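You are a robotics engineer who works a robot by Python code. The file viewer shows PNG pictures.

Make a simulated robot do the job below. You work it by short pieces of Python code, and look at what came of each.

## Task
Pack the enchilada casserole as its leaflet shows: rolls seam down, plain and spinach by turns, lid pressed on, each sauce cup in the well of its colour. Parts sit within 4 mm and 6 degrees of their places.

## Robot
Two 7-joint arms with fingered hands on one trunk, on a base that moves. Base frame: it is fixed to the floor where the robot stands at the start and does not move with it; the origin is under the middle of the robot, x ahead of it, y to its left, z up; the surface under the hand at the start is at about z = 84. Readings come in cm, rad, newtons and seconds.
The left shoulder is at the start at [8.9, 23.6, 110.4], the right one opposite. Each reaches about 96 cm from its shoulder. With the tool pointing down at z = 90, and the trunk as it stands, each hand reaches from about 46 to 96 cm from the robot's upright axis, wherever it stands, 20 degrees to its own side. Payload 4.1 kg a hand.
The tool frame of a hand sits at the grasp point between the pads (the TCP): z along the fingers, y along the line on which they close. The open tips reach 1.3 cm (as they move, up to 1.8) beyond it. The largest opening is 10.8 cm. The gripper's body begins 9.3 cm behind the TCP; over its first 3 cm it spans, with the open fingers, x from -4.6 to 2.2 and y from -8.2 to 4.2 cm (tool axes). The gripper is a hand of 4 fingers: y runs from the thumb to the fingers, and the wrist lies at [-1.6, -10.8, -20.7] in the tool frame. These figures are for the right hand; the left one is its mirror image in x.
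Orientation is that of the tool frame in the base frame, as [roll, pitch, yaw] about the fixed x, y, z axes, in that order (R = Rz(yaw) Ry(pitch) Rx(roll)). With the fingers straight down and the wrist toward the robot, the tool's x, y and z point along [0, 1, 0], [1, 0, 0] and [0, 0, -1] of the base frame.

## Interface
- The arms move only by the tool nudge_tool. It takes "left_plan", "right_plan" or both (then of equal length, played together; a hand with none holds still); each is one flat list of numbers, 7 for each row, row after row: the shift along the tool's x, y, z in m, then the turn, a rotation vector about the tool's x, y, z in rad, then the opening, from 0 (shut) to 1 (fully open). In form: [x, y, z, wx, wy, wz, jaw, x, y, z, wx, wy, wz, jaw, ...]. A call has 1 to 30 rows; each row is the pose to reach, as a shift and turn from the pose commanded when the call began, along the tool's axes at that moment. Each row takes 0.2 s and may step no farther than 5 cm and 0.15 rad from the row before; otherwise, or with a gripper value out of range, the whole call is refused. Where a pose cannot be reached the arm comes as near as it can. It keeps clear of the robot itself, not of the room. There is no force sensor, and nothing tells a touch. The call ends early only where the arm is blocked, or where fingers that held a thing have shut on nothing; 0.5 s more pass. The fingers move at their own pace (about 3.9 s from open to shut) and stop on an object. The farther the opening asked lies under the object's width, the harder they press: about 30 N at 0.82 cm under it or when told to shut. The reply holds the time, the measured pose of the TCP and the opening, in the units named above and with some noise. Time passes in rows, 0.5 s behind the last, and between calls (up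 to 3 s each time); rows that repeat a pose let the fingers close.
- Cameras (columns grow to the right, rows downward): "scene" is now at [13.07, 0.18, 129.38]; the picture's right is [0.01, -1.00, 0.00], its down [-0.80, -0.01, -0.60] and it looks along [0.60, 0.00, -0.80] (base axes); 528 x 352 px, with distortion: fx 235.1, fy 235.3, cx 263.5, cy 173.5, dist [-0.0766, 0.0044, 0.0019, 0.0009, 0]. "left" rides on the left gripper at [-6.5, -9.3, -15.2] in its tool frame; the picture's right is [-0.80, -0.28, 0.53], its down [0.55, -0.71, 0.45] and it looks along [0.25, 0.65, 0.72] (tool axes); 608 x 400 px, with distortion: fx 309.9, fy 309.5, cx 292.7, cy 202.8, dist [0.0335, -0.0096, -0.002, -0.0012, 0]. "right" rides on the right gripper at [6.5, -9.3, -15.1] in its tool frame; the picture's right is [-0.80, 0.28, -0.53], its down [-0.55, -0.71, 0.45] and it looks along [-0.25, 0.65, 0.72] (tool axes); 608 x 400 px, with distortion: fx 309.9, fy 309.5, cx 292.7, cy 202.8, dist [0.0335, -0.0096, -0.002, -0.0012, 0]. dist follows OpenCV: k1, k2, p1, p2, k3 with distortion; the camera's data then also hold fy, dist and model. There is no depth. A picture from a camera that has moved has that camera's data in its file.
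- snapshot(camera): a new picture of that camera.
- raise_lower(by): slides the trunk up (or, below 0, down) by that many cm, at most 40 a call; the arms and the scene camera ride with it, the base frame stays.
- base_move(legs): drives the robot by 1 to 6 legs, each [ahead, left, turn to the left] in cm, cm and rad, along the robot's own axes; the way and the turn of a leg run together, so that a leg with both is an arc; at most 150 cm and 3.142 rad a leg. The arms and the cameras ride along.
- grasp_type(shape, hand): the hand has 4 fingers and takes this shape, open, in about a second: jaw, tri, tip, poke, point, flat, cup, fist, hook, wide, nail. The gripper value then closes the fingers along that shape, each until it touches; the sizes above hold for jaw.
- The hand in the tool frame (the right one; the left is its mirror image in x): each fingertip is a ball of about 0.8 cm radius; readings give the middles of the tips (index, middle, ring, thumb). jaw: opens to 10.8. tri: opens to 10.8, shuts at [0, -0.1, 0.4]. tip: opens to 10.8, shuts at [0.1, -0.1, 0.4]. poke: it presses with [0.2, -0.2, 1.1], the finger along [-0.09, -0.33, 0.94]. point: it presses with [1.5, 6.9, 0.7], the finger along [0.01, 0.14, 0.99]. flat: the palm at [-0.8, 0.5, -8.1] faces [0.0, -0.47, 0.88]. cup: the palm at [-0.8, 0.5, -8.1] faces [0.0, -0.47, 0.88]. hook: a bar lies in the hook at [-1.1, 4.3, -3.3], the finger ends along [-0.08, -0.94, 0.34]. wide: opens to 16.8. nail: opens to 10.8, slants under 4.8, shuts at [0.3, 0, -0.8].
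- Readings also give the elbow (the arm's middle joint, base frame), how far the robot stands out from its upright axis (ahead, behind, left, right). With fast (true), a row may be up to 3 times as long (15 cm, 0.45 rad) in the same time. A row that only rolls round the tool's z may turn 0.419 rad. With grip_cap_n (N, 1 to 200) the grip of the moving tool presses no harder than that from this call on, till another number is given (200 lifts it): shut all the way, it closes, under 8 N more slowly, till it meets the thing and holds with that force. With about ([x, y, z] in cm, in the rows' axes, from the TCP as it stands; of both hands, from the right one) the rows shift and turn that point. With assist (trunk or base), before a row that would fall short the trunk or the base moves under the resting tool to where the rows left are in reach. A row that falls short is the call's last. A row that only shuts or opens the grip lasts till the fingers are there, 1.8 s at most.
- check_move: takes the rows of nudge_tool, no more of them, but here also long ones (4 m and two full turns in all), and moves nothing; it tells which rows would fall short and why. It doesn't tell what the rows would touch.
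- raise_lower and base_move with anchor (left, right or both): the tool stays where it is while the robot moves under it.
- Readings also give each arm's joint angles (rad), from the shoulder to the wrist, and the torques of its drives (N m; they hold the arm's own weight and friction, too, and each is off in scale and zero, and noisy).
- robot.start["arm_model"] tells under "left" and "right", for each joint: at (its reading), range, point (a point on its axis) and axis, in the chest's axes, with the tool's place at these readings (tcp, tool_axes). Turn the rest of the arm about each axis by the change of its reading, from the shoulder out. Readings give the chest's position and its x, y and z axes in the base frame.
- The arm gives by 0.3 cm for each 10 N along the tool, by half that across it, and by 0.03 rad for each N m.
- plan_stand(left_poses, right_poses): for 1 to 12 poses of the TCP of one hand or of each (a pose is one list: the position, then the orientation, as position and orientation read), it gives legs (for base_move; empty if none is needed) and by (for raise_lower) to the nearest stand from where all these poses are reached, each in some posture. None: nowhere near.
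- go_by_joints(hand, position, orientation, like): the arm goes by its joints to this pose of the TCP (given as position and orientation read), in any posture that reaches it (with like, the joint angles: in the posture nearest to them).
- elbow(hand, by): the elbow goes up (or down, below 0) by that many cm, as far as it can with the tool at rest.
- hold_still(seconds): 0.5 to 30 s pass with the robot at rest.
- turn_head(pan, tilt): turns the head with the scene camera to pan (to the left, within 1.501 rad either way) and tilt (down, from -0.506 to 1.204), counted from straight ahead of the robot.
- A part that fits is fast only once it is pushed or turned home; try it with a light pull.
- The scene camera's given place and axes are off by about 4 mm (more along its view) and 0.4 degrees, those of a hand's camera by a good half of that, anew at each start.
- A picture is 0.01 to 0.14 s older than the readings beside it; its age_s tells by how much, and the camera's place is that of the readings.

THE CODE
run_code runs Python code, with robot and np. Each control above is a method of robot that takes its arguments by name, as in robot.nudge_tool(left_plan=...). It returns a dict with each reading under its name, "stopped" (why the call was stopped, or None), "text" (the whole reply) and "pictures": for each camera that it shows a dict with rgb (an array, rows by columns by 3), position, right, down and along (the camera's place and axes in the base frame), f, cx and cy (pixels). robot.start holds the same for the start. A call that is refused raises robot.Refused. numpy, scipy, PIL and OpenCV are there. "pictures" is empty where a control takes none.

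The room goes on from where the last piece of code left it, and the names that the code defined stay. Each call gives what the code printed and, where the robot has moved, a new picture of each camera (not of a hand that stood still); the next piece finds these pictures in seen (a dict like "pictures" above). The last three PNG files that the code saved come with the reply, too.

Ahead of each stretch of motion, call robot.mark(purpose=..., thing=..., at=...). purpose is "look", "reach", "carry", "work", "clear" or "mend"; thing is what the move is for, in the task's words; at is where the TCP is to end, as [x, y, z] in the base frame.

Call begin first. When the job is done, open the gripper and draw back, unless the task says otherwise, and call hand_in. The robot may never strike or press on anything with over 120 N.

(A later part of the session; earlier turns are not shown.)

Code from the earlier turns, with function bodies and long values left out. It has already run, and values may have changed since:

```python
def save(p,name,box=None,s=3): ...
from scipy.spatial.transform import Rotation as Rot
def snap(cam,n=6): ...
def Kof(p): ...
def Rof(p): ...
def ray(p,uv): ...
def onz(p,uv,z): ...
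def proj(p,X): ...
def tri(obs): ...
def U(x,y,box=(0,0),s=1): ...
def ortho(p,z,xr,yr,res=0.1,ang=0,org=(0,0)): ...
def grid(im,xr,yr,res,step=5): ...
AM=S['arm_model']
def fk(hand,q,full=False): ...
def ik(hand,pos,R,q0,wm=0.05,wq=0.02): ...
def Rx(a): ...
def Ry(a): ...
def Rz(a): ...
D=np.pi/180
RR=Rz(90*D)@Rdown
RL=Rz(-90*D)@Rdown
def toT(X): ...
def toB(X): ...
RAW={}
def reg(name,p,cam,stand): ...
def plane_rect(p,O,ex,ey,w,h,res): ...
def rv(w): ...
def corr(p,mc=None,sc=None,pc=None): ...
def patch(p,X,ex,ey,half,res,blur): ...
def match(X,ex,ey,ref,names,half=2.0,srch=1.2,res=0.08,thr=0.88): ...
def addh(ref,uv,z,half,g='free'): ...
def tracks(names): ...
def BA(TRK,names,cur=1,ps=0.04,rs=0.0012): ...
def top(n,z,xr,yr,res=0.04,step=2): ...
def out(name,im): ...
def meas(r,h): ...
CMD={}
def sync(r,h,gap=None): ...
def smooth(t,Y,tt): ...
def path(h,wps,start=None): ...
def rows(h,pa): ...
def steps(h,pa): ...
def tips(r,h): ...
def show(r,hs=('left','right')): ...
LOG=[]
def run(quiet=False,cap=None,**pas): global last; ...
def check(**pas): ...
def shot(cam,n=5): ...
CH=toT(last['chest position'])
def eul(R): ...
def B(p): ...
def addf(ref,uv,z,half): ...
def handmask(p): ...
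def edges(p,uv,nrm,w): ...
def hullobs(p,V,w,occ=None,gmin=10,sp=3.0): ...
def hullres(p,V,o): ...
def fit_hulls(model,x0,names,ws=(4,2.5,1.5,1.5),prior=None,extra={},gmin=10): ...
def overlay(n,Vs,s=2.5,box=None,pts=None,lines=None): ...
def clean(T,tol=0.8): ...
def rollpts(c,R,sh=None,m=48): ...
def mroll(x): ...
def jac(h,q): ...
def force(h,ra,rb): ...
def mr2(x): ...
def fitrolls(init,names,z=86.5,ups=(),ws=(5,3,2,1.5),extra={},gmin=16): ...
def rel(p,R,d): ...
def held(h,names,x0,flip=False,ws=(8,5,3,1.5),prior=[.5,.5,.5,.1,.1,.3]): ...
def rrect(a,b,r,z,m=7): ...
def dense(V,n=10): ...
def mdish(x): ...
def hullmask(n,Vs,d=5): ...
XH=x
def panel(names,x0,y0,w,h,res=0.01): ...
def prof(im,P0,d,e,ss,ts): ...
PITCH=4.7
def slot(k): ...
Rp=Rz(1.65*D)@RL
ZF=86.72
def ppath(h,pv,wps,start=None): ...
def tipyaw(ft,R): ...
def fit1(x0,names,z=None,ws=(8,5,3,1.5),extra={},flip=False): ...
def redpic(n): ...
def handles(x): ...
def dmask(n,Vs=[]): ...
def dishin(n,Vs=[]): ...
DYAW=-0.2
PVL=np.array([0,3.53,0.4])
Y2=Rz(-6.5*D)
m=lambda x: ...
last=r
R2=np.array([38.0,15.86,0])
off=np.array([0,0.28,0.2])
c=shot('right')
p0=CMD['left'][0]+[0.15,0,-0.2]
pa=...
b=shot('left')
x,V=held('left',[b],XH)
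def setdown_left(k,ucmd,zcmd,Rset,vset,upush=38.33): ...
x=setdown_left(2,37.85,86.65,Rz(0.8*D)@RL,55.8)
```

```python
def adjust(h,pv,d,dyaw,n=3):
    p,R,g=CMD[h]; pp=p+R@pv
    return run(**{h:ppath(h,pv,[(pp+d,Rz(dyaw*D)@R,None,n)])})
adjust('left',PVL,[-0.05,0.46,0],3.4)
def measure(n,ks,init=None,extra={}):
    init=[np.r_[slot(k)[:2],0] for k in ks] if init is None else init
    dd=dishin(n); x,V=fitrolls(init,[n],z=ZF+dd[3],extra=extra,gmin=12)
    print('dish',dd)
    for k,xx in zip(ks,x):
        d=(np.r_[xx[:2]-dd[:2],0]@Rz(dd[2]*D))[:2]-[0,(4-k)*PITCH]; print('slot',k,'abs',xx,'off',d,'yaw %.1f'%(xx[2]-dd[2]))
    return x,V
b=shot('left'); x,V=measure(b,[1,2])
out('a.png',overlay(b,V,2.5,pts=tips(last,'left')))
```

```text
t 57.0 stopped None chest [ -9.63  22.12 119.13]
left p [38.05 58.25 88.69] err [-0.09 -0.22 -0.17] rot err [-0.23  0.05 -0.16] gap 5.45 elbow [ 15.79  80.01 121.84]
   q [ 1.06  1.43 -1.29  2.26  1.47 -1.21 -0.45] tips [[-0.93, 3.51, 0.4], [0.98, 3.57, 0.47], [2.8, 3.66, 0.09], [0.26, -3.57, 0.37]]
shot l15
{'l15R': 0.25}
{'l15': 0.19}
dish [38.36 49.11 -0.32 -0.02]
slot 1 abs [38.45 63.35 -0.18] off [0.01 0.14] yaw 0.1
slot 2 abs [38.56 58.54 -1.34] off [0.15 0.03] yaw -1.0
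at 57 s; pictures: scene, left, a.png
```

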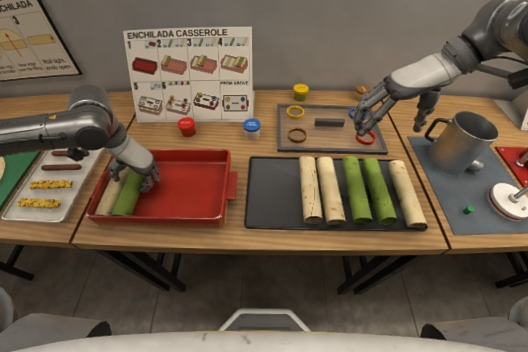

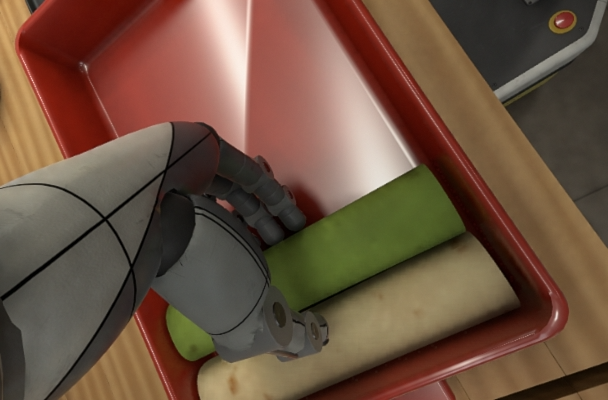

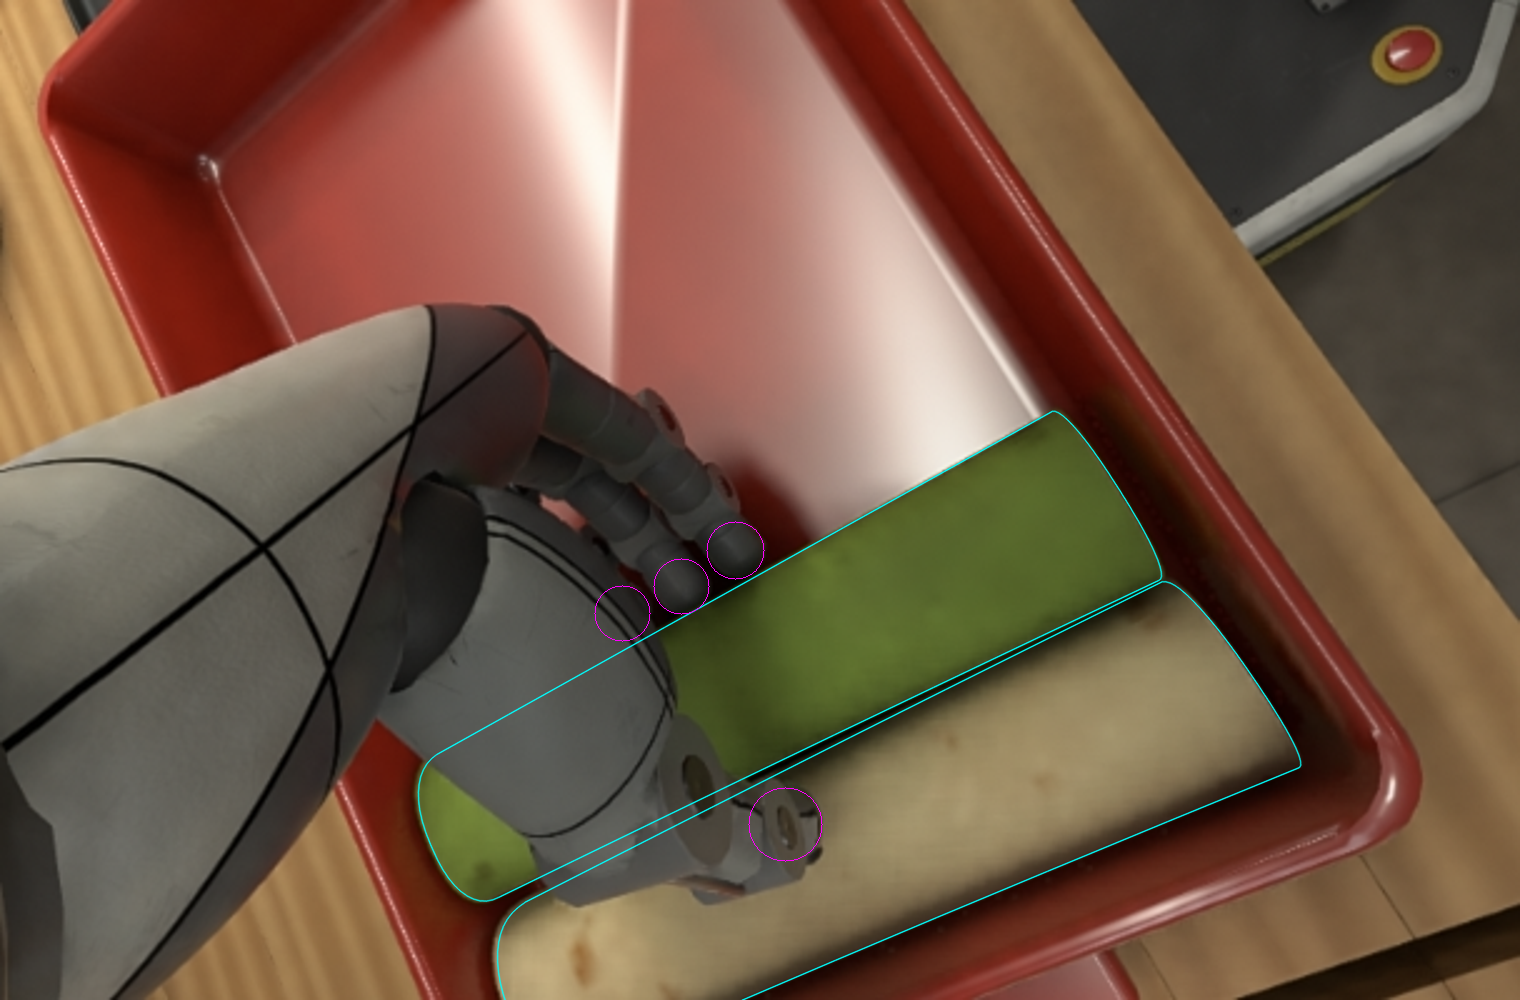

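```python
def simq(h,q,pa,k0=0.0):
    q=np.array(q,float); rg=np.array(AM[h]['range']); mid=rg.mean(1); hw=(rg[:,1]-rg[:,0])/2; o=[]
    for p,R,g in pa:
        for it in range(6):
            pc,Rc=fk(h,q); e=np.r_[(p-CH+[-.45,-.1,.7]-pc)/100,Rot.from_matrix(R@Rc.T).as_rotvec()]; J=jac(h,q); Jp=J.T@np.linalg.inv(J@J.T+1e-5*np.eye(6))
            q=q+Jp@e*(0.6 if it<3 else 1)
            if it<2: q=q-(np.eye(7)-Jp@J)@(0.1*((q-mid)/hw)**9)
            q=np.clip(q,rg[:,0],rg[:,1])
        o.append(np.r_[q,fk(h,q,True)[2][3]+CH,np.min(hw-abs(q-mid)),np.linalg.norm(e)])
    return np.array(o)
CH=toT(last['chest position'])
for i,r in enumerate(LOG): print(i,r['time_s'],toT(r['left_elbow']))
ra=RAW['l10']['state']; rb=RAW['l11']['state']
print(simq('left',ra['left_joint angles'],path('left',[(*meas(rb,'left'),5,16)],[*meas(ra,'left'),5]))[-1], rb['left_joint angles'])
pR=path('right',[((35.4,11.5,86.6),RR,5.5,10)]); qR=simq('right',last['right_joint angles'],pR)[-1]; print('pick',qR)
for H,pit in [((40,24,112),0),((42,24,118),0),((42,24,112),30),((44,24,112),50),((44,24,118),30),((42,24,112),-30)]:
    RH=Ry(pit*D); H=np.array(H,float)
    a=simq('right',qR[:7],path('right',[((35.4,12,95),RR,None,4),(H+RH@[-3.2,0,0],RH@Rx(90*D)@RR,None,14)],pR[-1]))
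    b=simq('left',last['left_joint angles'],path('left',[((38,52,96),RL,None,4),(H+RH@[2.7,0,0],RH@Rx(-90*D)@RL,None,14)]))
    print(H,pit,'\n R',a[-1],a[:,9].min(),'\n L',b[-1],b[:,9].min())
```

```text
0 13.8 [ 29.11  64.27 105.89]
1 16.7 [ 25.92  64.26 100.35]
2 18.1 [ 27.45  64.7  102.92]
3 20.6 [ 27.3   64.87 102.25]
4 22.5 [ 25.91  64.85 100.43]
5 24.0 [ 25.55  64.69 100.64]
6 28.1 [  7.6   82.89 114.96]
7 29.9 [  6.94  82.75 111.75]
8 31.9 [  7.17  82.48 111.88]
9 35.0 [ 14.15  80.01 112.67]
10 36.1 [ 13.15  80.63 113.14]
11 40.2 [24.78 61.28 96.17]
12 41.2 [ 30.12  65.67 109.42]
13 44.4 [ 31.55  63.11 110.32]
14 46.1 [ 31.74  63.17 110.32]
15 50.9 [ 10.35  81.99 124.22]
16 53.5 [ 11.6   81.98 121.43]
17 56.0 [ 16.36  79.99 121.74]
18 57.0 [ 15.79  80.01 121.84]
[ 0.73  0.57 -0.77  2.14  1.38 -1.07 -0.35 25.   61.49 96.95  0.37  0.  ] [0.71, 0.569, -0.761, 2.143, 1.381, -1.084, -0.367]
pick [  0.63   0.91  -0.78   2.34   1.32  -1.21  -0.27  19.22 -28.41 101.56   0.17   0.  ]
[ 40.  24. 112.] 0 
 R [ 0.29  0.23 -0.13  2.17  2.19 -0.84 -1.   11.44 -9.55 84.28  0.34  0.  ] 84.27672464034373 
 L [ 0.44  0.48 -0.19  1.93  2.6  -0.81 -1.29 16.78 61.47 89.84  0.26  0.  ] 89.84014805260882
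[ 42.  24. 118.] 0 
 R [ 0.42  0.26 -0.11  2.19  2.12 -0.74 -0.83 16.35 -9.87 86.68  0.32  0.  ] 86.67991418151432 
 L [ 0.55  0.51 -0.17  1.93  2.59 -0.73 -1.18 20.58 61.85 92.82  0.28  0.  ] 92.81931086775121
[ 42.  24. 112.] 30 
 R [  0.3    0.4   -0.34   2.33   1.65  -0.36  -0.11  11.79 -14.96  86.07   0.18   0.  ] 86.06953289555625 
 L [ 0.4   0.61 -0.32  2.06  2.55 -0.39 -0.84 15.01 65.85 91.44  0.31  0.  ] 91.43837030897342
[ 44.  24. 112.] 50 
 R [  0.3    0.27  -0.35   2.35   0.97  -0.51   0.72  11.93 -10.21  84.62   0.16   0.  ] 84.62244535960834 
 L [ 0.49  0.8  -0.5   2.15  2.54 -0.06 -0.48 16.71 70.67 96.9   0.32  0.  ] 96.9025464303428
[ 44.  24. 118.] 30 
 R [  0.43   0.39  -0.33   2.33   1.34  -0.36   0.26  16.63 -13.9   88.11   0.18   0.  ] 88.10539026024607 
 L [ 0.54  0.68 -0.33  2.08  2.54 -0.28 -0.71 19.14 67.28 95.6   0.32  0.  ] 95.60188139131182
[ 42.  24. 112.] -30 
 R [ 0.45  0.22 -0.07  1.91  2.36 -1.23 -1.53 17.41 -8.42 86.97  0.5   0.  ] 86.96982434938745 
 L [ 0.61  0.45 -0.16  1.72  2.63 -1.19 -1.69 22.58 59.51 93.27  0.23  0.  ] 93.26845336118387
at 57 s; pictures: none, as the robot has not moved
```

```python
BOX=[([22,-150,80],[88,150,84.2]),([27,-19,84],[49,13,88.3]),([27,32,84],[50,67,89.6]),([28,-53,84],[40,-41,88]),([32.7,-48.3,84],[34.7,-46.3,107]),([47,-45,84],[61,-27,100]),([87.5,-200,0],[100,200,200]),([67,26,84],[88,69,90]),([71,26,84],[88,69,97]),([75,26,84],[88,69,104]),([79,26,84],[88,69,111])]
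def clear(h,q):
    pts=fk(h,q,True)[2]+CH; t=np.linspace(0,1,10)[:,None]
    Q=np.r_[pts[1]*(1-t)+pts[3]*t,pts[3]*(1-t)+pts[5]*t]; rad=np.r_[np.full(10,6.5),np.linspace(6.5,4.5,9),6]
    return min(np.min(np.linalg.norm(Q-np.clip(Q,a,b),axis=1)-rad) for a,b in BOX)
def rep(h,pa,q=None):
    a=simq(h,last[h+'_joint angles'] if q is None else q,pa)
    print(' ',h,'q',a[-1,:7],'elbow',a[-1,7:10],'margin %.2f err %.3f clear %.1f'%(a[:,10].min(),a[:,11].max(),min(clear(h,x[:7]) for x in a))); return a[-1,:7]
for H,pit,sp in [((38,24,122),0,90),((38,24,122),0,80),((38,20,120),0,80),((36,22,124),-15,85),((40,20,124),0,85),((38,22,118),-15,75),((40,18,122),0,75)]:
    RH=Ry(pit*D); H=np.array(H,float); print(H,pit,sp)
    rep('right',path('right',[((35.4,12,98),RR,None,4),(H+RH@[-3.2,0,0],RH@Rx(sp*D)@RR,None,12)],pR[-1]),qR[:7])
    rep('left',path('left',[((38,52,99),Rx(20*D)@RL,None,4),(H+RH@[2.7,0,0],RH@Rx((sp-180)*D)@RL,None,12)]))
```

```text
[ 38.  24. 122.] 0 90
  right q [ 0.43  0.32 -0.15  2.36  1.97 -0.59 -0.62] elbow [ 16.93 -11.89  87.58] margin 0.10 err 0.000 clear -0.4
  left q [ 0.57  0.61 -0.19  2.1   2.63 -0.56 -1.13] elbow [20.49 65.04 94.92] margin 0.06 err 0.000 clear 1.9
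[ 38.  24. 122.] 0 80
  right q [ 0.52  0.47 -0.19  2.4   1.83 -0.58 -0.41] elbow [ 19.71 -16.5   91.36] margin 0.10 err 0.000 clear 1.0
  left q [ 0.49  0.42 -0.13  2.06  2.65 -0.63 -1.22] elbow [18.73 59.47 90.15] margin 0.01 err 0.000 clear -0.4
[ 38.  20. 120.] 0 80
  right q [ 0.43  0.49 -0.07  2.38  2.03 -0.68 -0.55] elbow [ 16.6  -18.25  90.14] margin 0.10 err 0.000 clear 1.5
  left q [ 0.49  0.35 -0.2   2.04  2.6  -0.63 -1.28] elbow [18.86 56.66 89.1 ] margin 0.09 err 0.000 clear -1.5
[ 36.  22. 124.] -15 85
  right q [ 0.5   0.38 -0.05  2.37  2.1  -0.75 -0.8 ] elbow [ 19.01 -13.97  89.68] margin 0.09 err 0.000 clear -0.3
  left q [ 0.62  0.48 -0.16  2.07  2.64 -0.71 -1.34] elbow [22.67 60.53 93.91] margin 0.05 err 0.000 clear -0.4
[ 40.  20. 124.] 0 85
  right q [ 0.51  0.44 -0.04  2.33  2.04 -0.65 -0.53] elbow [ 19.25 -16.12  90.82] margin 0.10 err 0.000 clear 0.7
  left q [ 0.63  0.46 -0.22  2.03  2.57 -0.53 -1.15] elbow [23.13 59.55 93.81] margin 0.13 err 0.000 clear -0.8
[ 38.  22. 118.] -15 75
  right q [ 0.47  0.47 -0.11  2.33  2.06 -0.81 -0.84] elbow [ 17.79 -17.34  90.42] margin 0.09 err 0.000 clear 1.0
  left q [ 0.51  0.27 -0.11  1.86  2.7  -0.99 -1.52] elbow [19.53 53.85 88.69] margin 0.03 err 0.000 clear -2.9
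[ 40.  18. 122.] 0 75
  right q [ 0.52  0.58 -0.02  2.33  2.06 -0.73 -0.47] elbow [ 19.21 -20.71  93.58] margin 0.10 err 0.000 clear 3.1
  left q [ 0.54  0.23 -0.18  1.95  2.58 -0.65 -1.31] elbow [20.33 51.93 88.82] margin 0.11 err 0.000 clear -2.5
at 57 s; pictures: none, as the robot has not moved
```

```python
CH0=CH.copy()
for dz in (9,13):
  CH=CH0+[0,0,dz]; up=lambda h:[CMD[h][0]+[0,0,dz],CMD[h][1],5.5]
  pR=path('right',[((35.4,11.5,86.6),RR,5.5,10)],up('right')); print('dz',dz); qR=rep('right',pR)
  for H,pit,sp in [((38,24,112),0,90),((40,24,118),0,90),((40,23,116),15,88),((42,23,114),25,88)]:
    RH=Ry(pit*D); H=np.array(H,float); print(H,pit,sp)
    rep('right',path('right',[((35.4,12,96),RR,None,4),(H+RH@[-3.2,0,0],RH@Rx(sp*D)@RR,None,12)],pR[-1]),qR[:7])
    rep('left',path('left',[(H+RH@[2.7,0,0],RH@Rx((sp-180)*D)@RL,None,16)],up('left')))
  rep('right',path('right',[((38,44,86.6),RR,None,12)],pR[-1]),qR[:7])
  rep('right',path('right',[((36,-16,86.6),RR,None,12)],pR[-1]),qR[:7])
CH=CH0
```

```text
dz 9
  right q [ 0.5   0.83 -0.86  2.21  1.18 -1.14 -0.41] elbow [ 16.22 -27.03 105.92] margin 0.17 err 0.000 clear 13.0
[ 38.  24. 112.] 0 90
  right q [ 0.14  0.22 -0.17  2.06  2.31 -0.99 -1.25] elbow [ 5.92 -9.59 91.57] margin 0.14 err 0.000 clear 4.8
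  left q [ 0.32  0.44 -0.24  1.83  2.64 -0.97 -1.47] elbow [12.43 60.81 96.16] margin 0.12 err 0.000 clear 3.7
[ 40.  24. 118.] 0 90
  right q [ 0.25  0.23 -0.14  2.12  2.25 -0.89 -1.09] elbow [10.02 -9.67 92.78] margin 0.14 err 0.000 clear 6.5
  left q [ 0.41  0.47 -0.21  1.88  2.63 -0.87 -1.36] elbow [15.8  61.33 98.16] margin 0.11 err 0.000 clear 5.8
[ 40.  23. 116.] 15 88
  right q [ 0.19  0.3  -0.18  2.2   2.13 -0.72 -0.8 ] elbow [  7.76 -12.25  92.72] margin 0.15 err 0.000 clear 7.4
  left q [ 0.32  0.44 -0.25  1.93  2.59 -0.71 -1.2 ] elbow [12.61 60.66 96.17] margin 0.13 err 0.000 clear 4.8
[ 42.  23. 114.] 25 88
  right q [ 0.19  0.32 -0.21  2.18  2.06 -0.64 -0.63] elbow [  7.78 -12.75  92.87] margin 0.16 err 0.000 clear 7.0
  left q [ 0.31  0.44 -0.28  1.9   2.57 -0.64 -1.09] elbow [12.04 60.74 95.95] margin 0.17 err 0.000 clear 4.0
  right q [ 0.82  0.09 -1.1   1.65  0.87 -1.17 -0.13] elbow [ 26.57   1.63 102.81] margin 0.31 err 0.000 clear 6.9
  right q [ 0.28  1.3  -0.56  1.95  1.83 -1.09 -1.17] elbow [  6.14 -37.87 118.  ] margin 0.30 err 0.000 clear 6.7
dz 13
  right q [ 0.45  0.8  -0.89  2.13  1.13 -1.1  -0.48] elbow [ 15.05 -26.2  108.16] margin 0.18 err 0.000 clear 13.7
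[ 38.  24. 112.] 0 90
  right q [ 0.12  0.22 -0.19  1.96  2.36 -1.06 -1.36] elbow [ 4.86 -9.49 95.32] margin 0.18 err 0.000 clear 6.5
  left q [ 0.29  0.41 -0.26  1.74  2.64 -1.06 -1.54] elbow [11.52 59.92 99.37] margin 0.14 err 0.000 clear 5.6
[ 40.  24. 118.] 0 90
  right q [ 0.21  0.23 -0.15  2.04  2.3  -0.96 -1.21] elbow [ 8.38 -9.52 96.21] margin 0.17 err 0.000 clear 8.7
  left q [ 0.37  0.44 -0.23  1.81  2.64 -0.95 -1.44] elbow [ 14.5   60.51 101.04] margin 0.13 err 0.000 clear 8.2
[ 40.  23. 116.] 15 88
  right q [ 0.14  0.28 -0.18  2.12  2.21 -0.8  -0.94] elbow [  5.96 -11.61  96.06] margin 0.18 err 0.000 clear 9.5
  left q [ 0.28  0.4  -0.25  1.84  2.6  -0.81 -1.28] elbow [11.26 59.52 99.09] margin 0.15 err 0.000 clear 6.7
[ 42.  23. 114.] 25 88
  right q [ 0.15  0.29 -0.21  2.09  2.15 -0.72 -0.78] elbow [  6.03 -11.81  96.13] margin 0.19 err 0.000 clear 8.9
  left q [ 0.27  0.4  -0.27  1.81  2.58 -0.74 -1.16] elbow [10.76 59.39 98.84] margin 0.18 err 0.000 clear 5.7
  right q [ 0.76  0.06 -1.11  1.57  0.84 -1.12 -0.2 ] elbow [ 24.73   2.16 105.02] margin 0.39 err 0.000 clear 9.4
  right q [ 0.27  1.24 -0.62  1.88  1.78 -1.06 -1.22] elbow [  6.5  -37.08 119.78] margin 0.37 err 0.000 clear 6.7
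at 57 s; pictures: none, as the robot has not moved
```

```python
robot.mark(purpose='clear',thing='spinach roll',at=B(CMD['left'][0]+[0,-1.5,11]))
adjust('left',PVL,[0,-1.5,1.0],0,2)
r=robot.raise_lower(by=10); last=r; LOG.append(r)
for h in CMD: CMD[h][0]=CMD[h][0]+[0,0,10]
show(r); CH=toT(last['chest position'])
H=np.array([40,24,118.]); RH=Ry(10*D); RHL=RH@Rx(-90*D)@RL; RHR=RH@Rx(90*D)@RR
PVT=np.array([-0.3,-3.55,0.3])
robot.mark(purpose='reach',thing='plain roll that lies seam up',at=B((35.5,12,86.5)))
pr=ppath('right',PVT,[((35.7,7.4,92.5),Rz(-2*D)@Rx(-12*D)@RR,5.6,20)])
pl=path('left',[(H+RH@[2.7,9,0],RHL,6.6,20)])
rep('right',pr);rep('left',pl); check(left=pl,right=pr) if steps('left',pl)[2]<0.15 else print(steps('left',pl))
```

```text
t 57.8 stopped None chest [ -9.56  22.06 119.09]
left p [38.01 56.9  89.81] err [-0.13 -0.07 -0.05] rot err [-0.11  0.05 -0.16] gap 5.52 elbow [ 16.78  79.48 121.8 ]
   q [ 1.09  1.41 -1.28  2.28  1.48 -1.24 -0.41] tips [[-0.93, 3.51, 0.4], [0.93, 3.53, 0.42], [2.8, 3.66, 0.09], [0.26, -3.57, 0.37]]
t 59.6 stopped None chest [ -9.58  22.1  129.2 ]
left p [38.   56.84 99.78] err [-0.14 -0.12 -0.08] rot err [-0.23  0.16 -0.1 ] gap 5.52 elbow [ 16.86  80.02 132.21]
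   q [ 1.09  1.41 -1.29  2.28  1.48 -1.23 -0.41] tips [[-0.93, 3.51, 0.4], [0.93, 3.53, 0.42], [2.8, 3.66, 0.09], [0.26, -3.57, 0.37]]
right p [ 38.15  -2.91 118.02] err [0.15 0.09 0.02] rot err [ 0.15  0.23 -0.2 ] gap 10.79 elbow [ 15.84 -35.64 126.94]
   q [ 0.79  1.31 -0.32  2.21  2.06 -1.41 -0.48] tips [[0.82, 6.1, 0.38], [-0.99, 6.12, 0.36], [-2.83, 6.21, 0.02], [-0.71, -6.07, 0.19]]
  right q [ 0.68  0.84 -0.95  2.29  1.13 -1.34 -0.15] elbow [ 21.3  -25.97 110.65] margin 0.14 err 0.000 clear 15.7
  left q [ 0.28  0.55 -0.05  1.89  2.66 -0.93 -1.15] elbow [10.94 64.98 98.81] margin 0.01 err 0.000 clear 7.6
left (20, np.float64(2.07), 0.147)
right (20, np.float64(2.03), 0.015)
every row is in reach
left fingertips at the last pose, as now bent (base frame): [[50.9, 16.1, 121.1], [52.6, 15.5, 120.7], [54.4, 15.2, 120.5], [50.8, 16.2, 113.9]]
right fingertips at the last pose, as now bent (base frame): [[38.5, 3.9, 90.4], [40.3, 3.3, 90.4], [42.0, 2.7, 90.8], [35.5, -7.7, 93.2]]
at 60 s; pictures: scene, right, left
```

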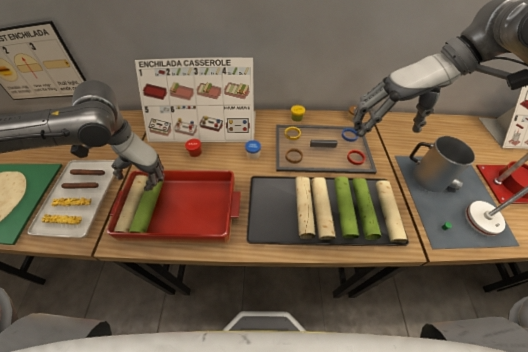

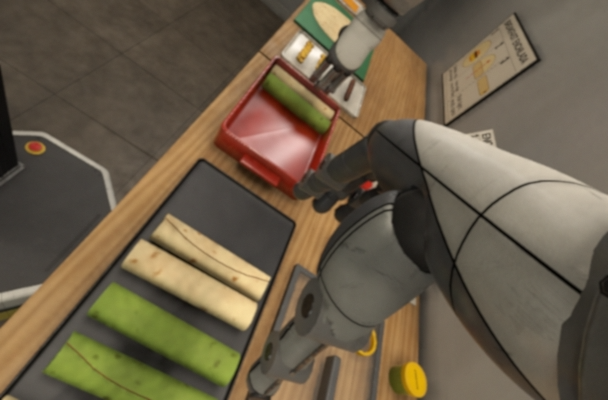

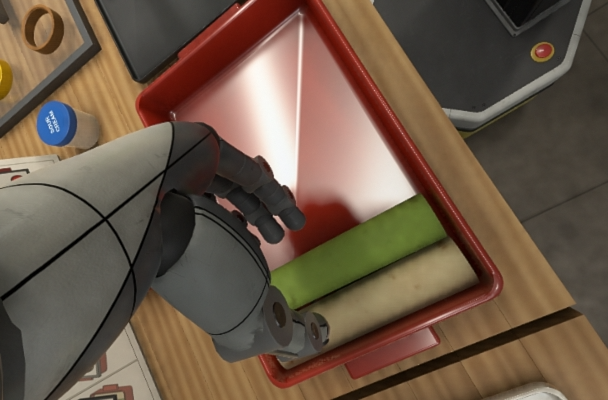

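```python
b=shot('left'); shot('scene'); shot('right'); measure(b,[1,2])
run(left=pl,right=pr); print(tips(last,'right'))
c=shot('right'); a=shot('scene'); b=shot('left')
x,V=fitrolls([[38.65,10.1,-1.5],[37.95,4.62,-0.3]],[c],ups=(0,)); print(x)
out('a.png',overlay(c,V,2.5,pts=tips(last,'right')))
out('b.png',overlay(a,V,5,(130,40,430,260),pts=np.r_[tips(last,'right'),tips(last,'left')]))
```

```text
shot l16
shot sc11
shot r10
{'l16R': 0.12}
{'l16': 0.15}
dish [38.38 49.07 -0.19 -0.01]
slot 1 abs [38.43 63.28 -0.15] off [0.   0.11] yaw 0.0
slot 2 abs [38.53 58.47 -1.44] off [0.11 0.  ] yaw -1.3
t 64.0 stopped None chest [ -9.55  22.02 129.13]
left p [ 42.59  32.95 117.48] err [-0.07 -0.05 -0.05] rot err [ 0.07  0.03 -0.12] gap 6.64 elbow [10.55 63.64 97.67]
   q [ 0.27  0.5  -0.02  1.89  2.61 -0.96 -1.12] tips [[-0.84, 4.13, 0.43], [0.91, 4.05, 0.38], [2.87, 4.06, 0.01], [0.36, -4.06, 0.24]]
right p [35.48 11.   92.1 ] err [-0.05  0.05  0.04] rot err [ 0.35  0.33 -0.21] gap 5.64 elbow [ 20.85 -25.72 109.51]
   q [ 0.66  0.83 -0.93  2.28  1.13 -1.35 -0.17] tips [[0.88, 3.59, 0.37], [-0.95, 3.62, 0.36], [-2.77, 3.68, 0.03], [-0.36, -3.63, 0.34]]
[[34.72 14.47 91.02]
 [36.55 14.43 91.01]
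 [38.38 14.49 91.31]
 [35.7   7.36 92.5 ]]
shot r11
shot sc12
shot l17
{'r11': 0.22}
[[38.94  9.87 -1.66]
 [37.94  4.62 -0.23]]
at 64 s; pictures: scene, right, left, a.png, b.png
```

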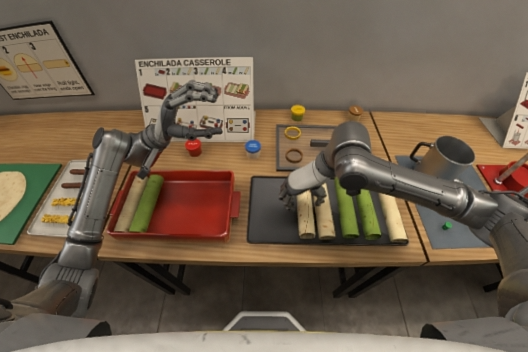

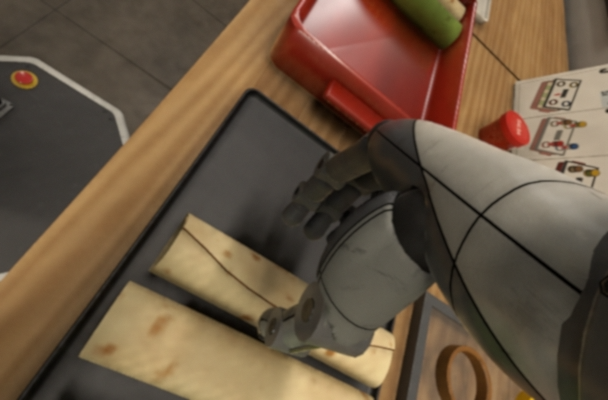

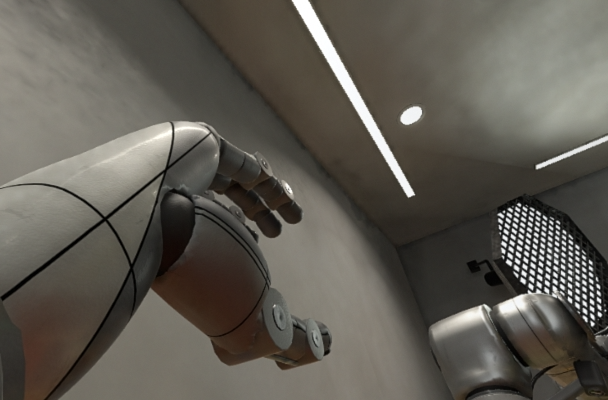

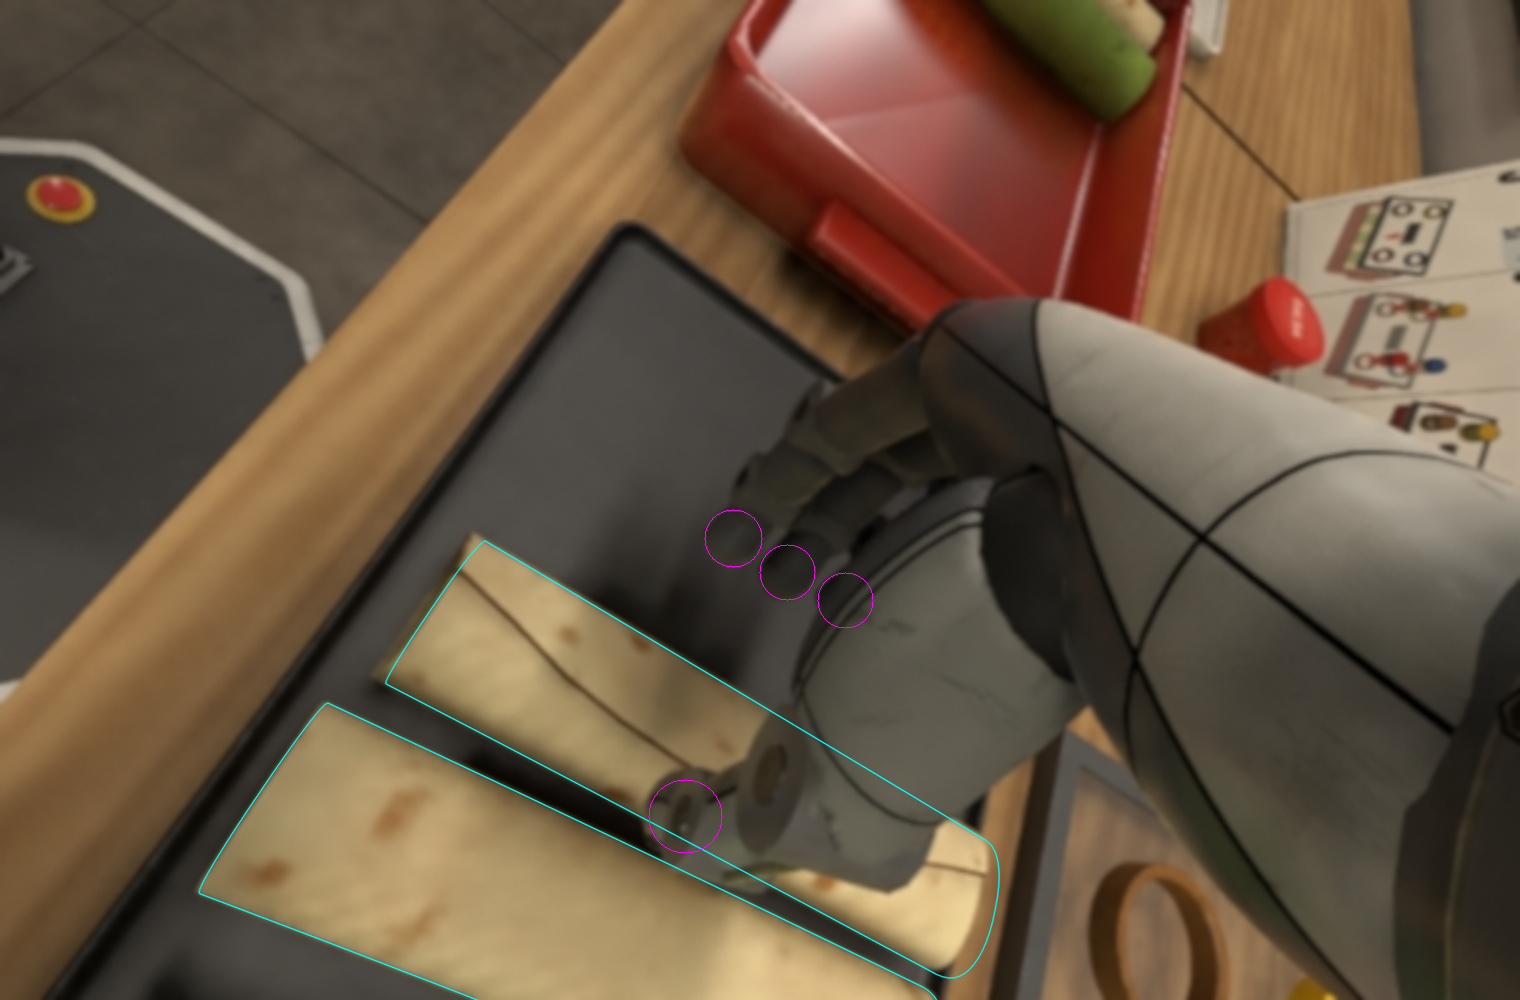

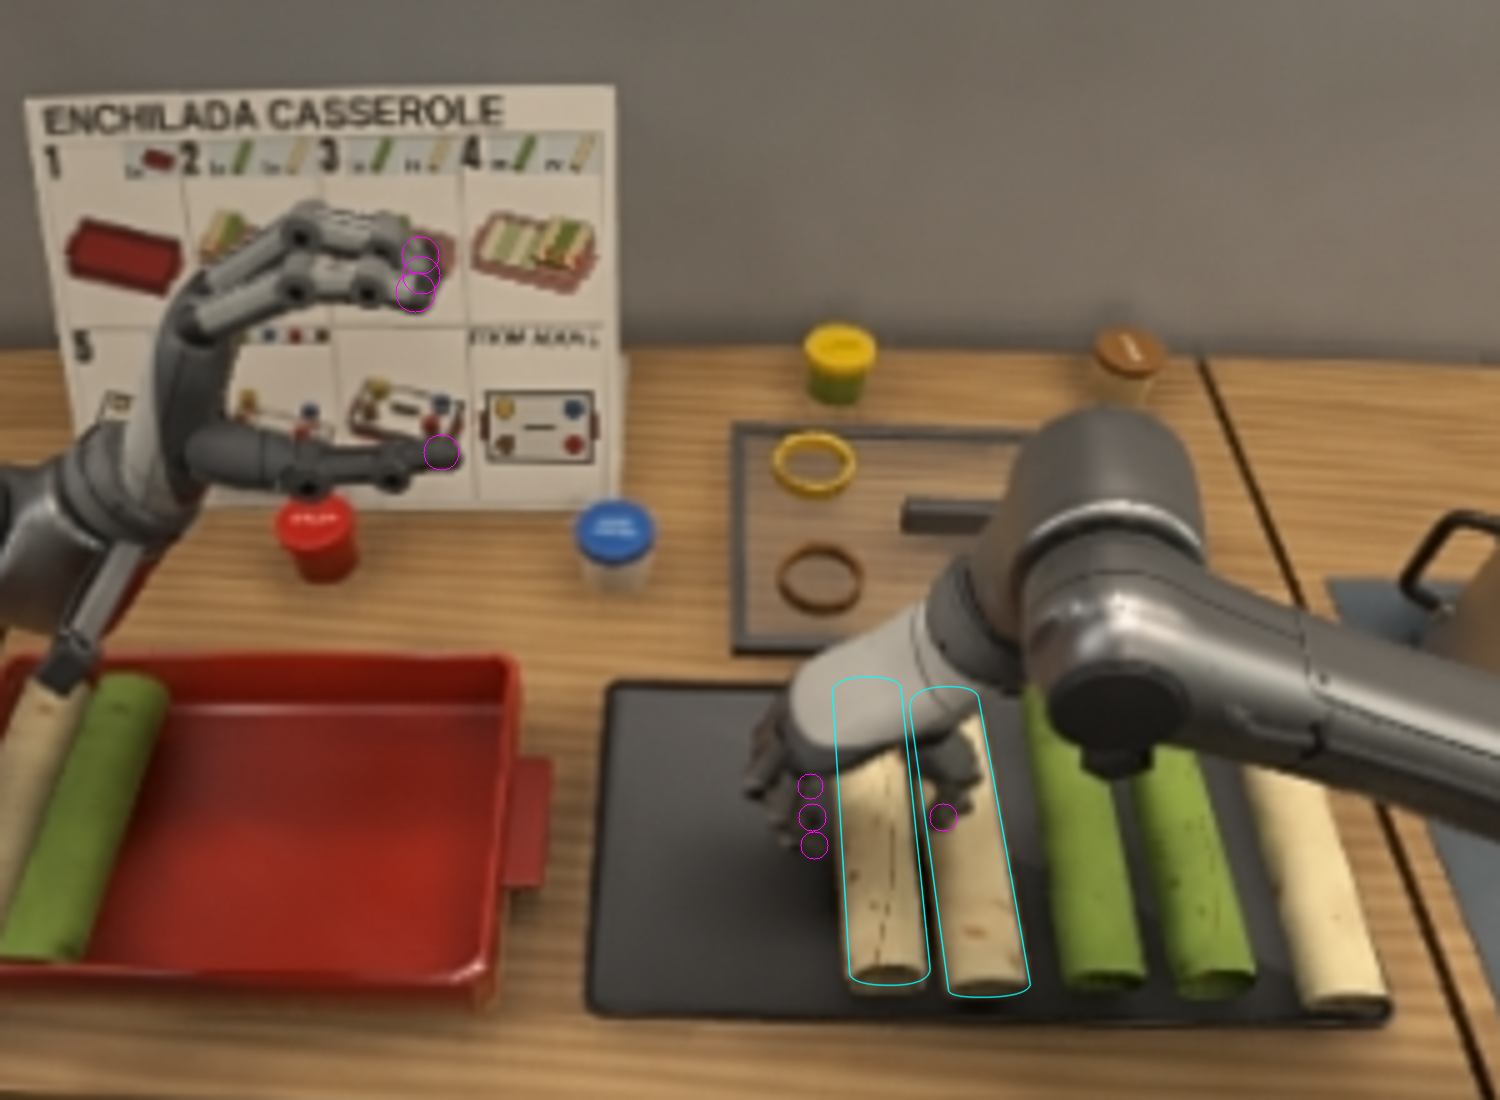

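```python
pr=ppath('right',PVT,[((35.7,7.4,87.85),None,None,4),((35.8,8.1,87.25),Rz(-5*D)@Rx(-9*D)@RR,None,2),((35.9,8.55,86.1),Rz(-9*D)@RR,None,3)])
print(np.array([p+R@[0,3.6,0.37] for p,R,g in pr])[:,2])
run(right=pr); print(tips(last,'right'))
c=shot('right')
x,V=fit1([38.7,11.2,-8,0],[c],z=86.3,flip=True); print(x)
out('a.png',overlay(c,V,2.5,pts=tips(last,'right')))
```

```text
[89.96 88.54 87.16 86.29 86.09 86.06 86.03 86.03 86.03]
t 66.2 stopped None chest [ -9.59  22.02 129.13]
right p [36.3  12.17 86.46] err [0.14 0.06 0.06] rot err [ 0.16  0.09 -0.03] gap 5.73 elbow [ 15.33 -26.45 105.58]
   q [ 0.47  0.81 -0.9   2.19  1.02 -1.08 -0.24] tips [[0.88, 3.59, 0.37], [-0.95, 3.62, 0.36], [-2.77, 3.68, 0.03], [-0.39, -3.68, 0.28]]
[[35.99 15.85 86.1 ]
 [37.8  15.6  86.11]
 [39.61 15.37 86.43]
 [36.1   8.47 86.17]]
shot r12
{'r12': 0.13}
[38.5  11.12 -7.35 13.69]
at 66 s; pictures: scene, right, a.png
```

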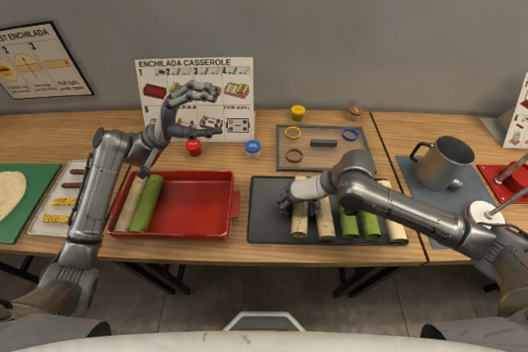

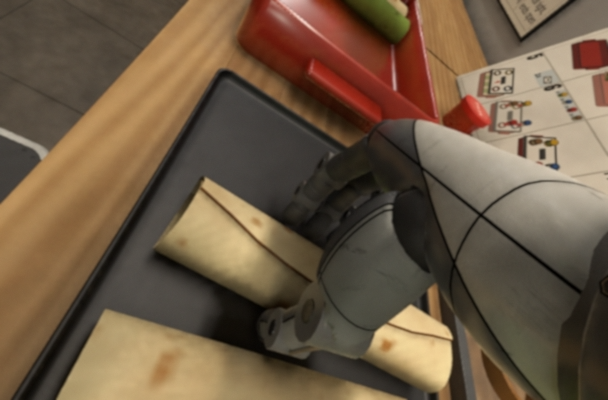

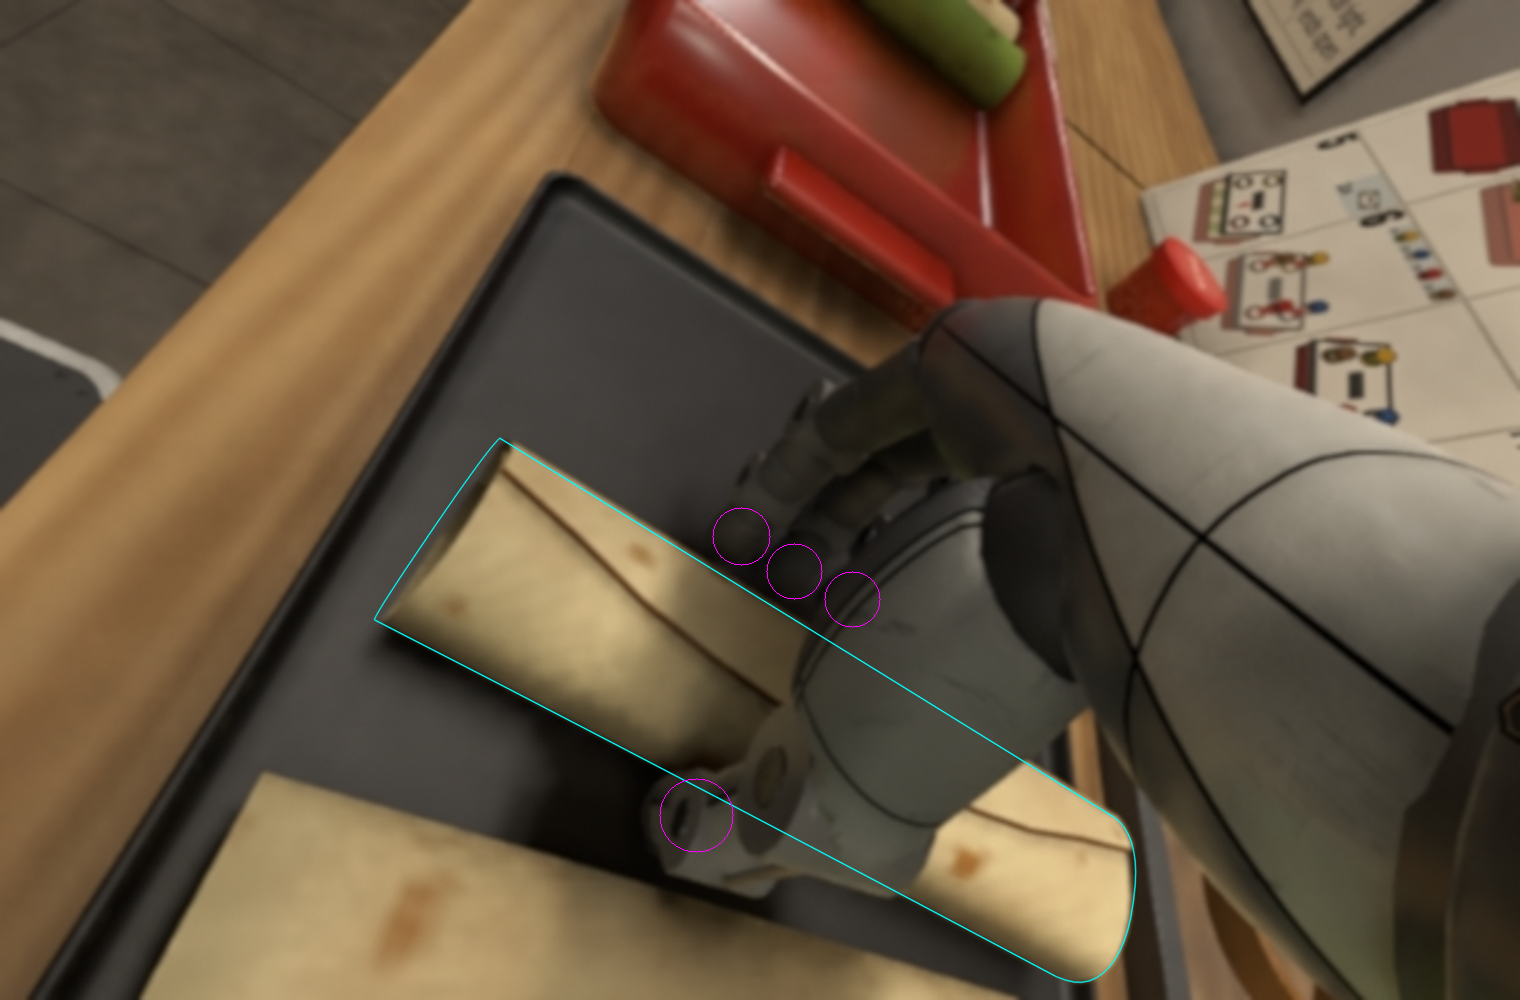

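```python
def loc(X,x): return (np.array(X)-[x[0],x[1],86.3])@Rz(x[2]*D)
for uv,z in [((502,468),88.15),((1131,850),88.15),((965,862),87.57),((641,555),88.2)]: print(loc(onz(corr('r12'),U(*uv,s=2.5),z),x))
for uv,z in [((459,569),88.15),((990,875),88.15),((826,881),87.57),((570,634),88.2)]: print(loc(onz(corr('r11'),U(*uv,s=2.5),z),[38.65,10.1,-1.5]))
```

```text
[-9.29  0.79  1.85]
[9.46 0.78 1.85]
[ 4.29 -1.55  1.27]
[-5.96  0.69  1.9 ]
[-9.55  0.6   1.85]
[9.54 0.64 1.85]
[ 4.17 -1.81  1.27]
[-6.19  0.55  1.9 ]
at 66 s; pictures: none, as the robot has not moved
```

```python
p0=rel(CMD['right'][0],Rz(-9*D),[-0.7,-0.35,0])
run(right=path('right',[(p0,None,None,2),(None,None,0,1)]),cap=15)
assert 3.8<last['right_finger_gap']<4.6
robot.mark(purpose='carry',thing='plain roll, to turn it seam down',at=B(H+RH@[-3.2,0,0]))
run(right=path('right',[(p0+[0,0.3,1.5],None,None,2),(p0+[0,1.0,5],Rz(-6*D)@RR,None,3)]))
c=shot('right'); a=shot('scene')
x,V=held('right',[c],[3.0,0,-0.15,1.5,0,0],flip=True,prior=[.5,.5,.5,.1,.1,2]); print(x)
out('a.png',overlay(c,V,2.5,pts=tips(last,'right')))
```

```text
t 68.6 stopped None chest [ -9.57  22.03 129.13]
right p [35.47 11.95 86.47] err [0.06 0.09 0.07] rot err [ 0.16  0.09 -0.03] gap 3.95 elbow [ 14.97 -26.85 105.38]
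   q [ 0.46  0.82 -0.9   2.21  1.   -1.08 -0.24] tips [[0.89, 2.35, 0.42], [-0.91, 2.55, 0.36], [-2.82, 2.58, -0.03], [-0.29, -3.17, 0.29]]
t 70.1 stopped None chest [ -9.55  22.03 129.13]
right p [35.28 12.88 91.39] err [-0.13  0.02 -0.01] rot err [ 0.12  0.28 -0.05] gap 3.95 elbow [ 17.64 -26.93 107.8 ]
   q [ 0.55  0.84 -0.87  2.29  1.1  -1.15 -0.2 ] tips [[0.89, 2.35, 0.42], [-0.98, 2.54, 0.38], [-2.82, 2.58, -0.03], [-0.29, -3.17, 0.29]]
shot r13
shot sc13
{'r13': 0.11}
[ 2.51 -0.72  0.52  1.53  2.28  0.03]
at 70 s; pictures: scene, right, a.png
```

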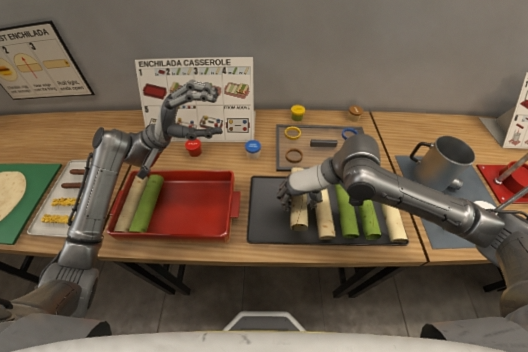

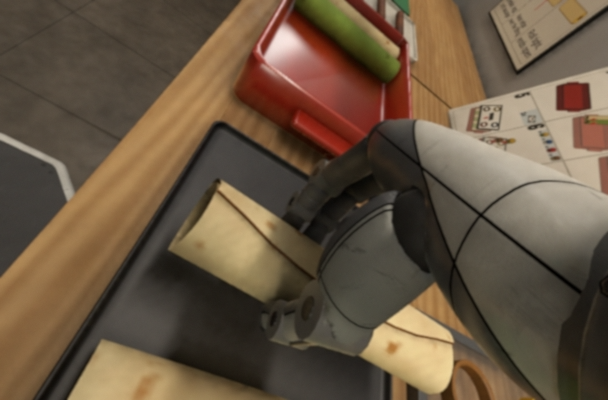

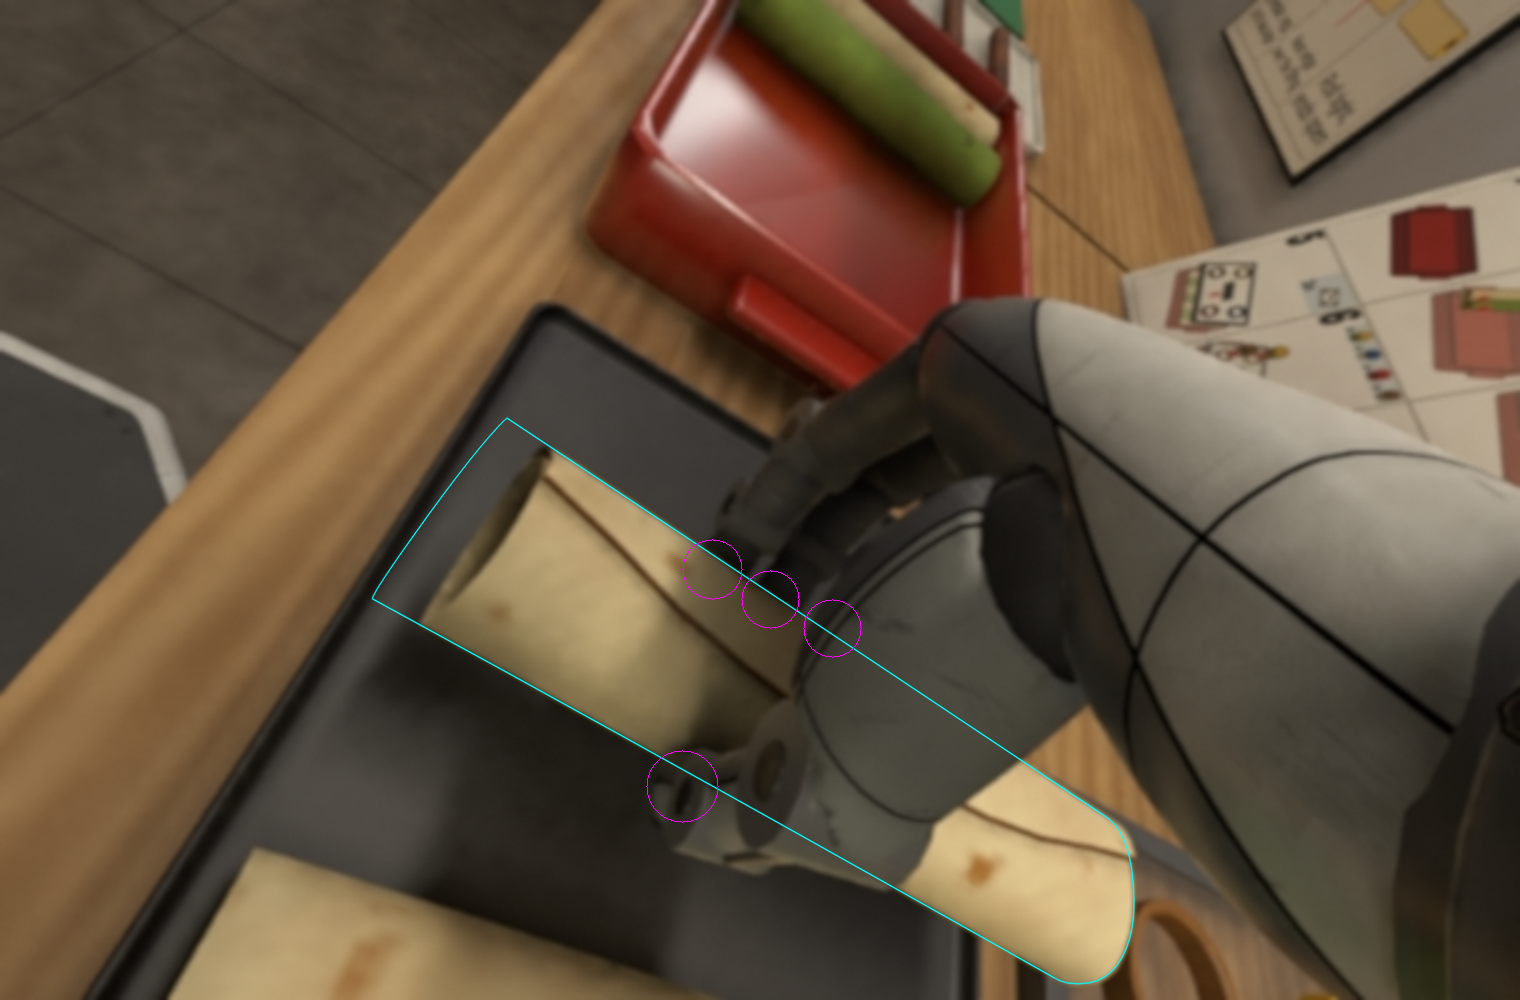

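```python
pr=path('right',[(H+RH@[-3.2,0,0],RHR,None,17)]); print(steps('right',pr)); rep('right',pr)
run(right=pr)
c=shot('right'); a=shot('scene'); b=shot('left')
x,V=held('right',[c,b,a],[3.3,-0.3,-0.4,1.5,4,0],flip=True,ws=(10,6,3,1.5),prior=[.5,.5,.5,.1,.1,1]); print(x)
T_=np.r_[tips(last,'right'),tips(last,'left')]
out('a.png',overlay(c,V,2.5,pts=T_)); out('b.png',overlay(b,V,2.5,pts=T_)); out('c.png',overlay(a,V,7,(150,50,370,210),pts=T_))
```

```text
(17, np.float64(2.37), 0.127)
  right q [ 0.21  0.28 -0.2   2.17  2.22 -0.73 -0.95] elbow [  8.76 -11.6   93.88] margin 0.20 err 0.000 clear 8.0
t 74.0 stopped None chest [ -9.51  22.27 129.04]
right p [ 37.13  23.9  118.66] err [ 0.28 -0.1   0.1 ] rot err [-0.07  0.03 -0.13] gap 3.96 elbow [  9.08 -12.43  94.13]
   q [ 0.22  0.31 -0.21  2.15  2.25 -0.72 -0.99] tips [[0.89, 2.35, 0.42], [-0.95, 2.47, 0.36], [-2.82, 2.58, -0.03], [-0.29, -3.17, 0.29]]
shot r14
shot sc14
shot l18
{'r14': 0.29, 'l18': 0.3, 'sc14': 0.3}
[ 3.24 -0.26 -0.4   0.66  1.79  0.02]
at 74 s; pictures: scene, right, a.png, b.png, c.png
```

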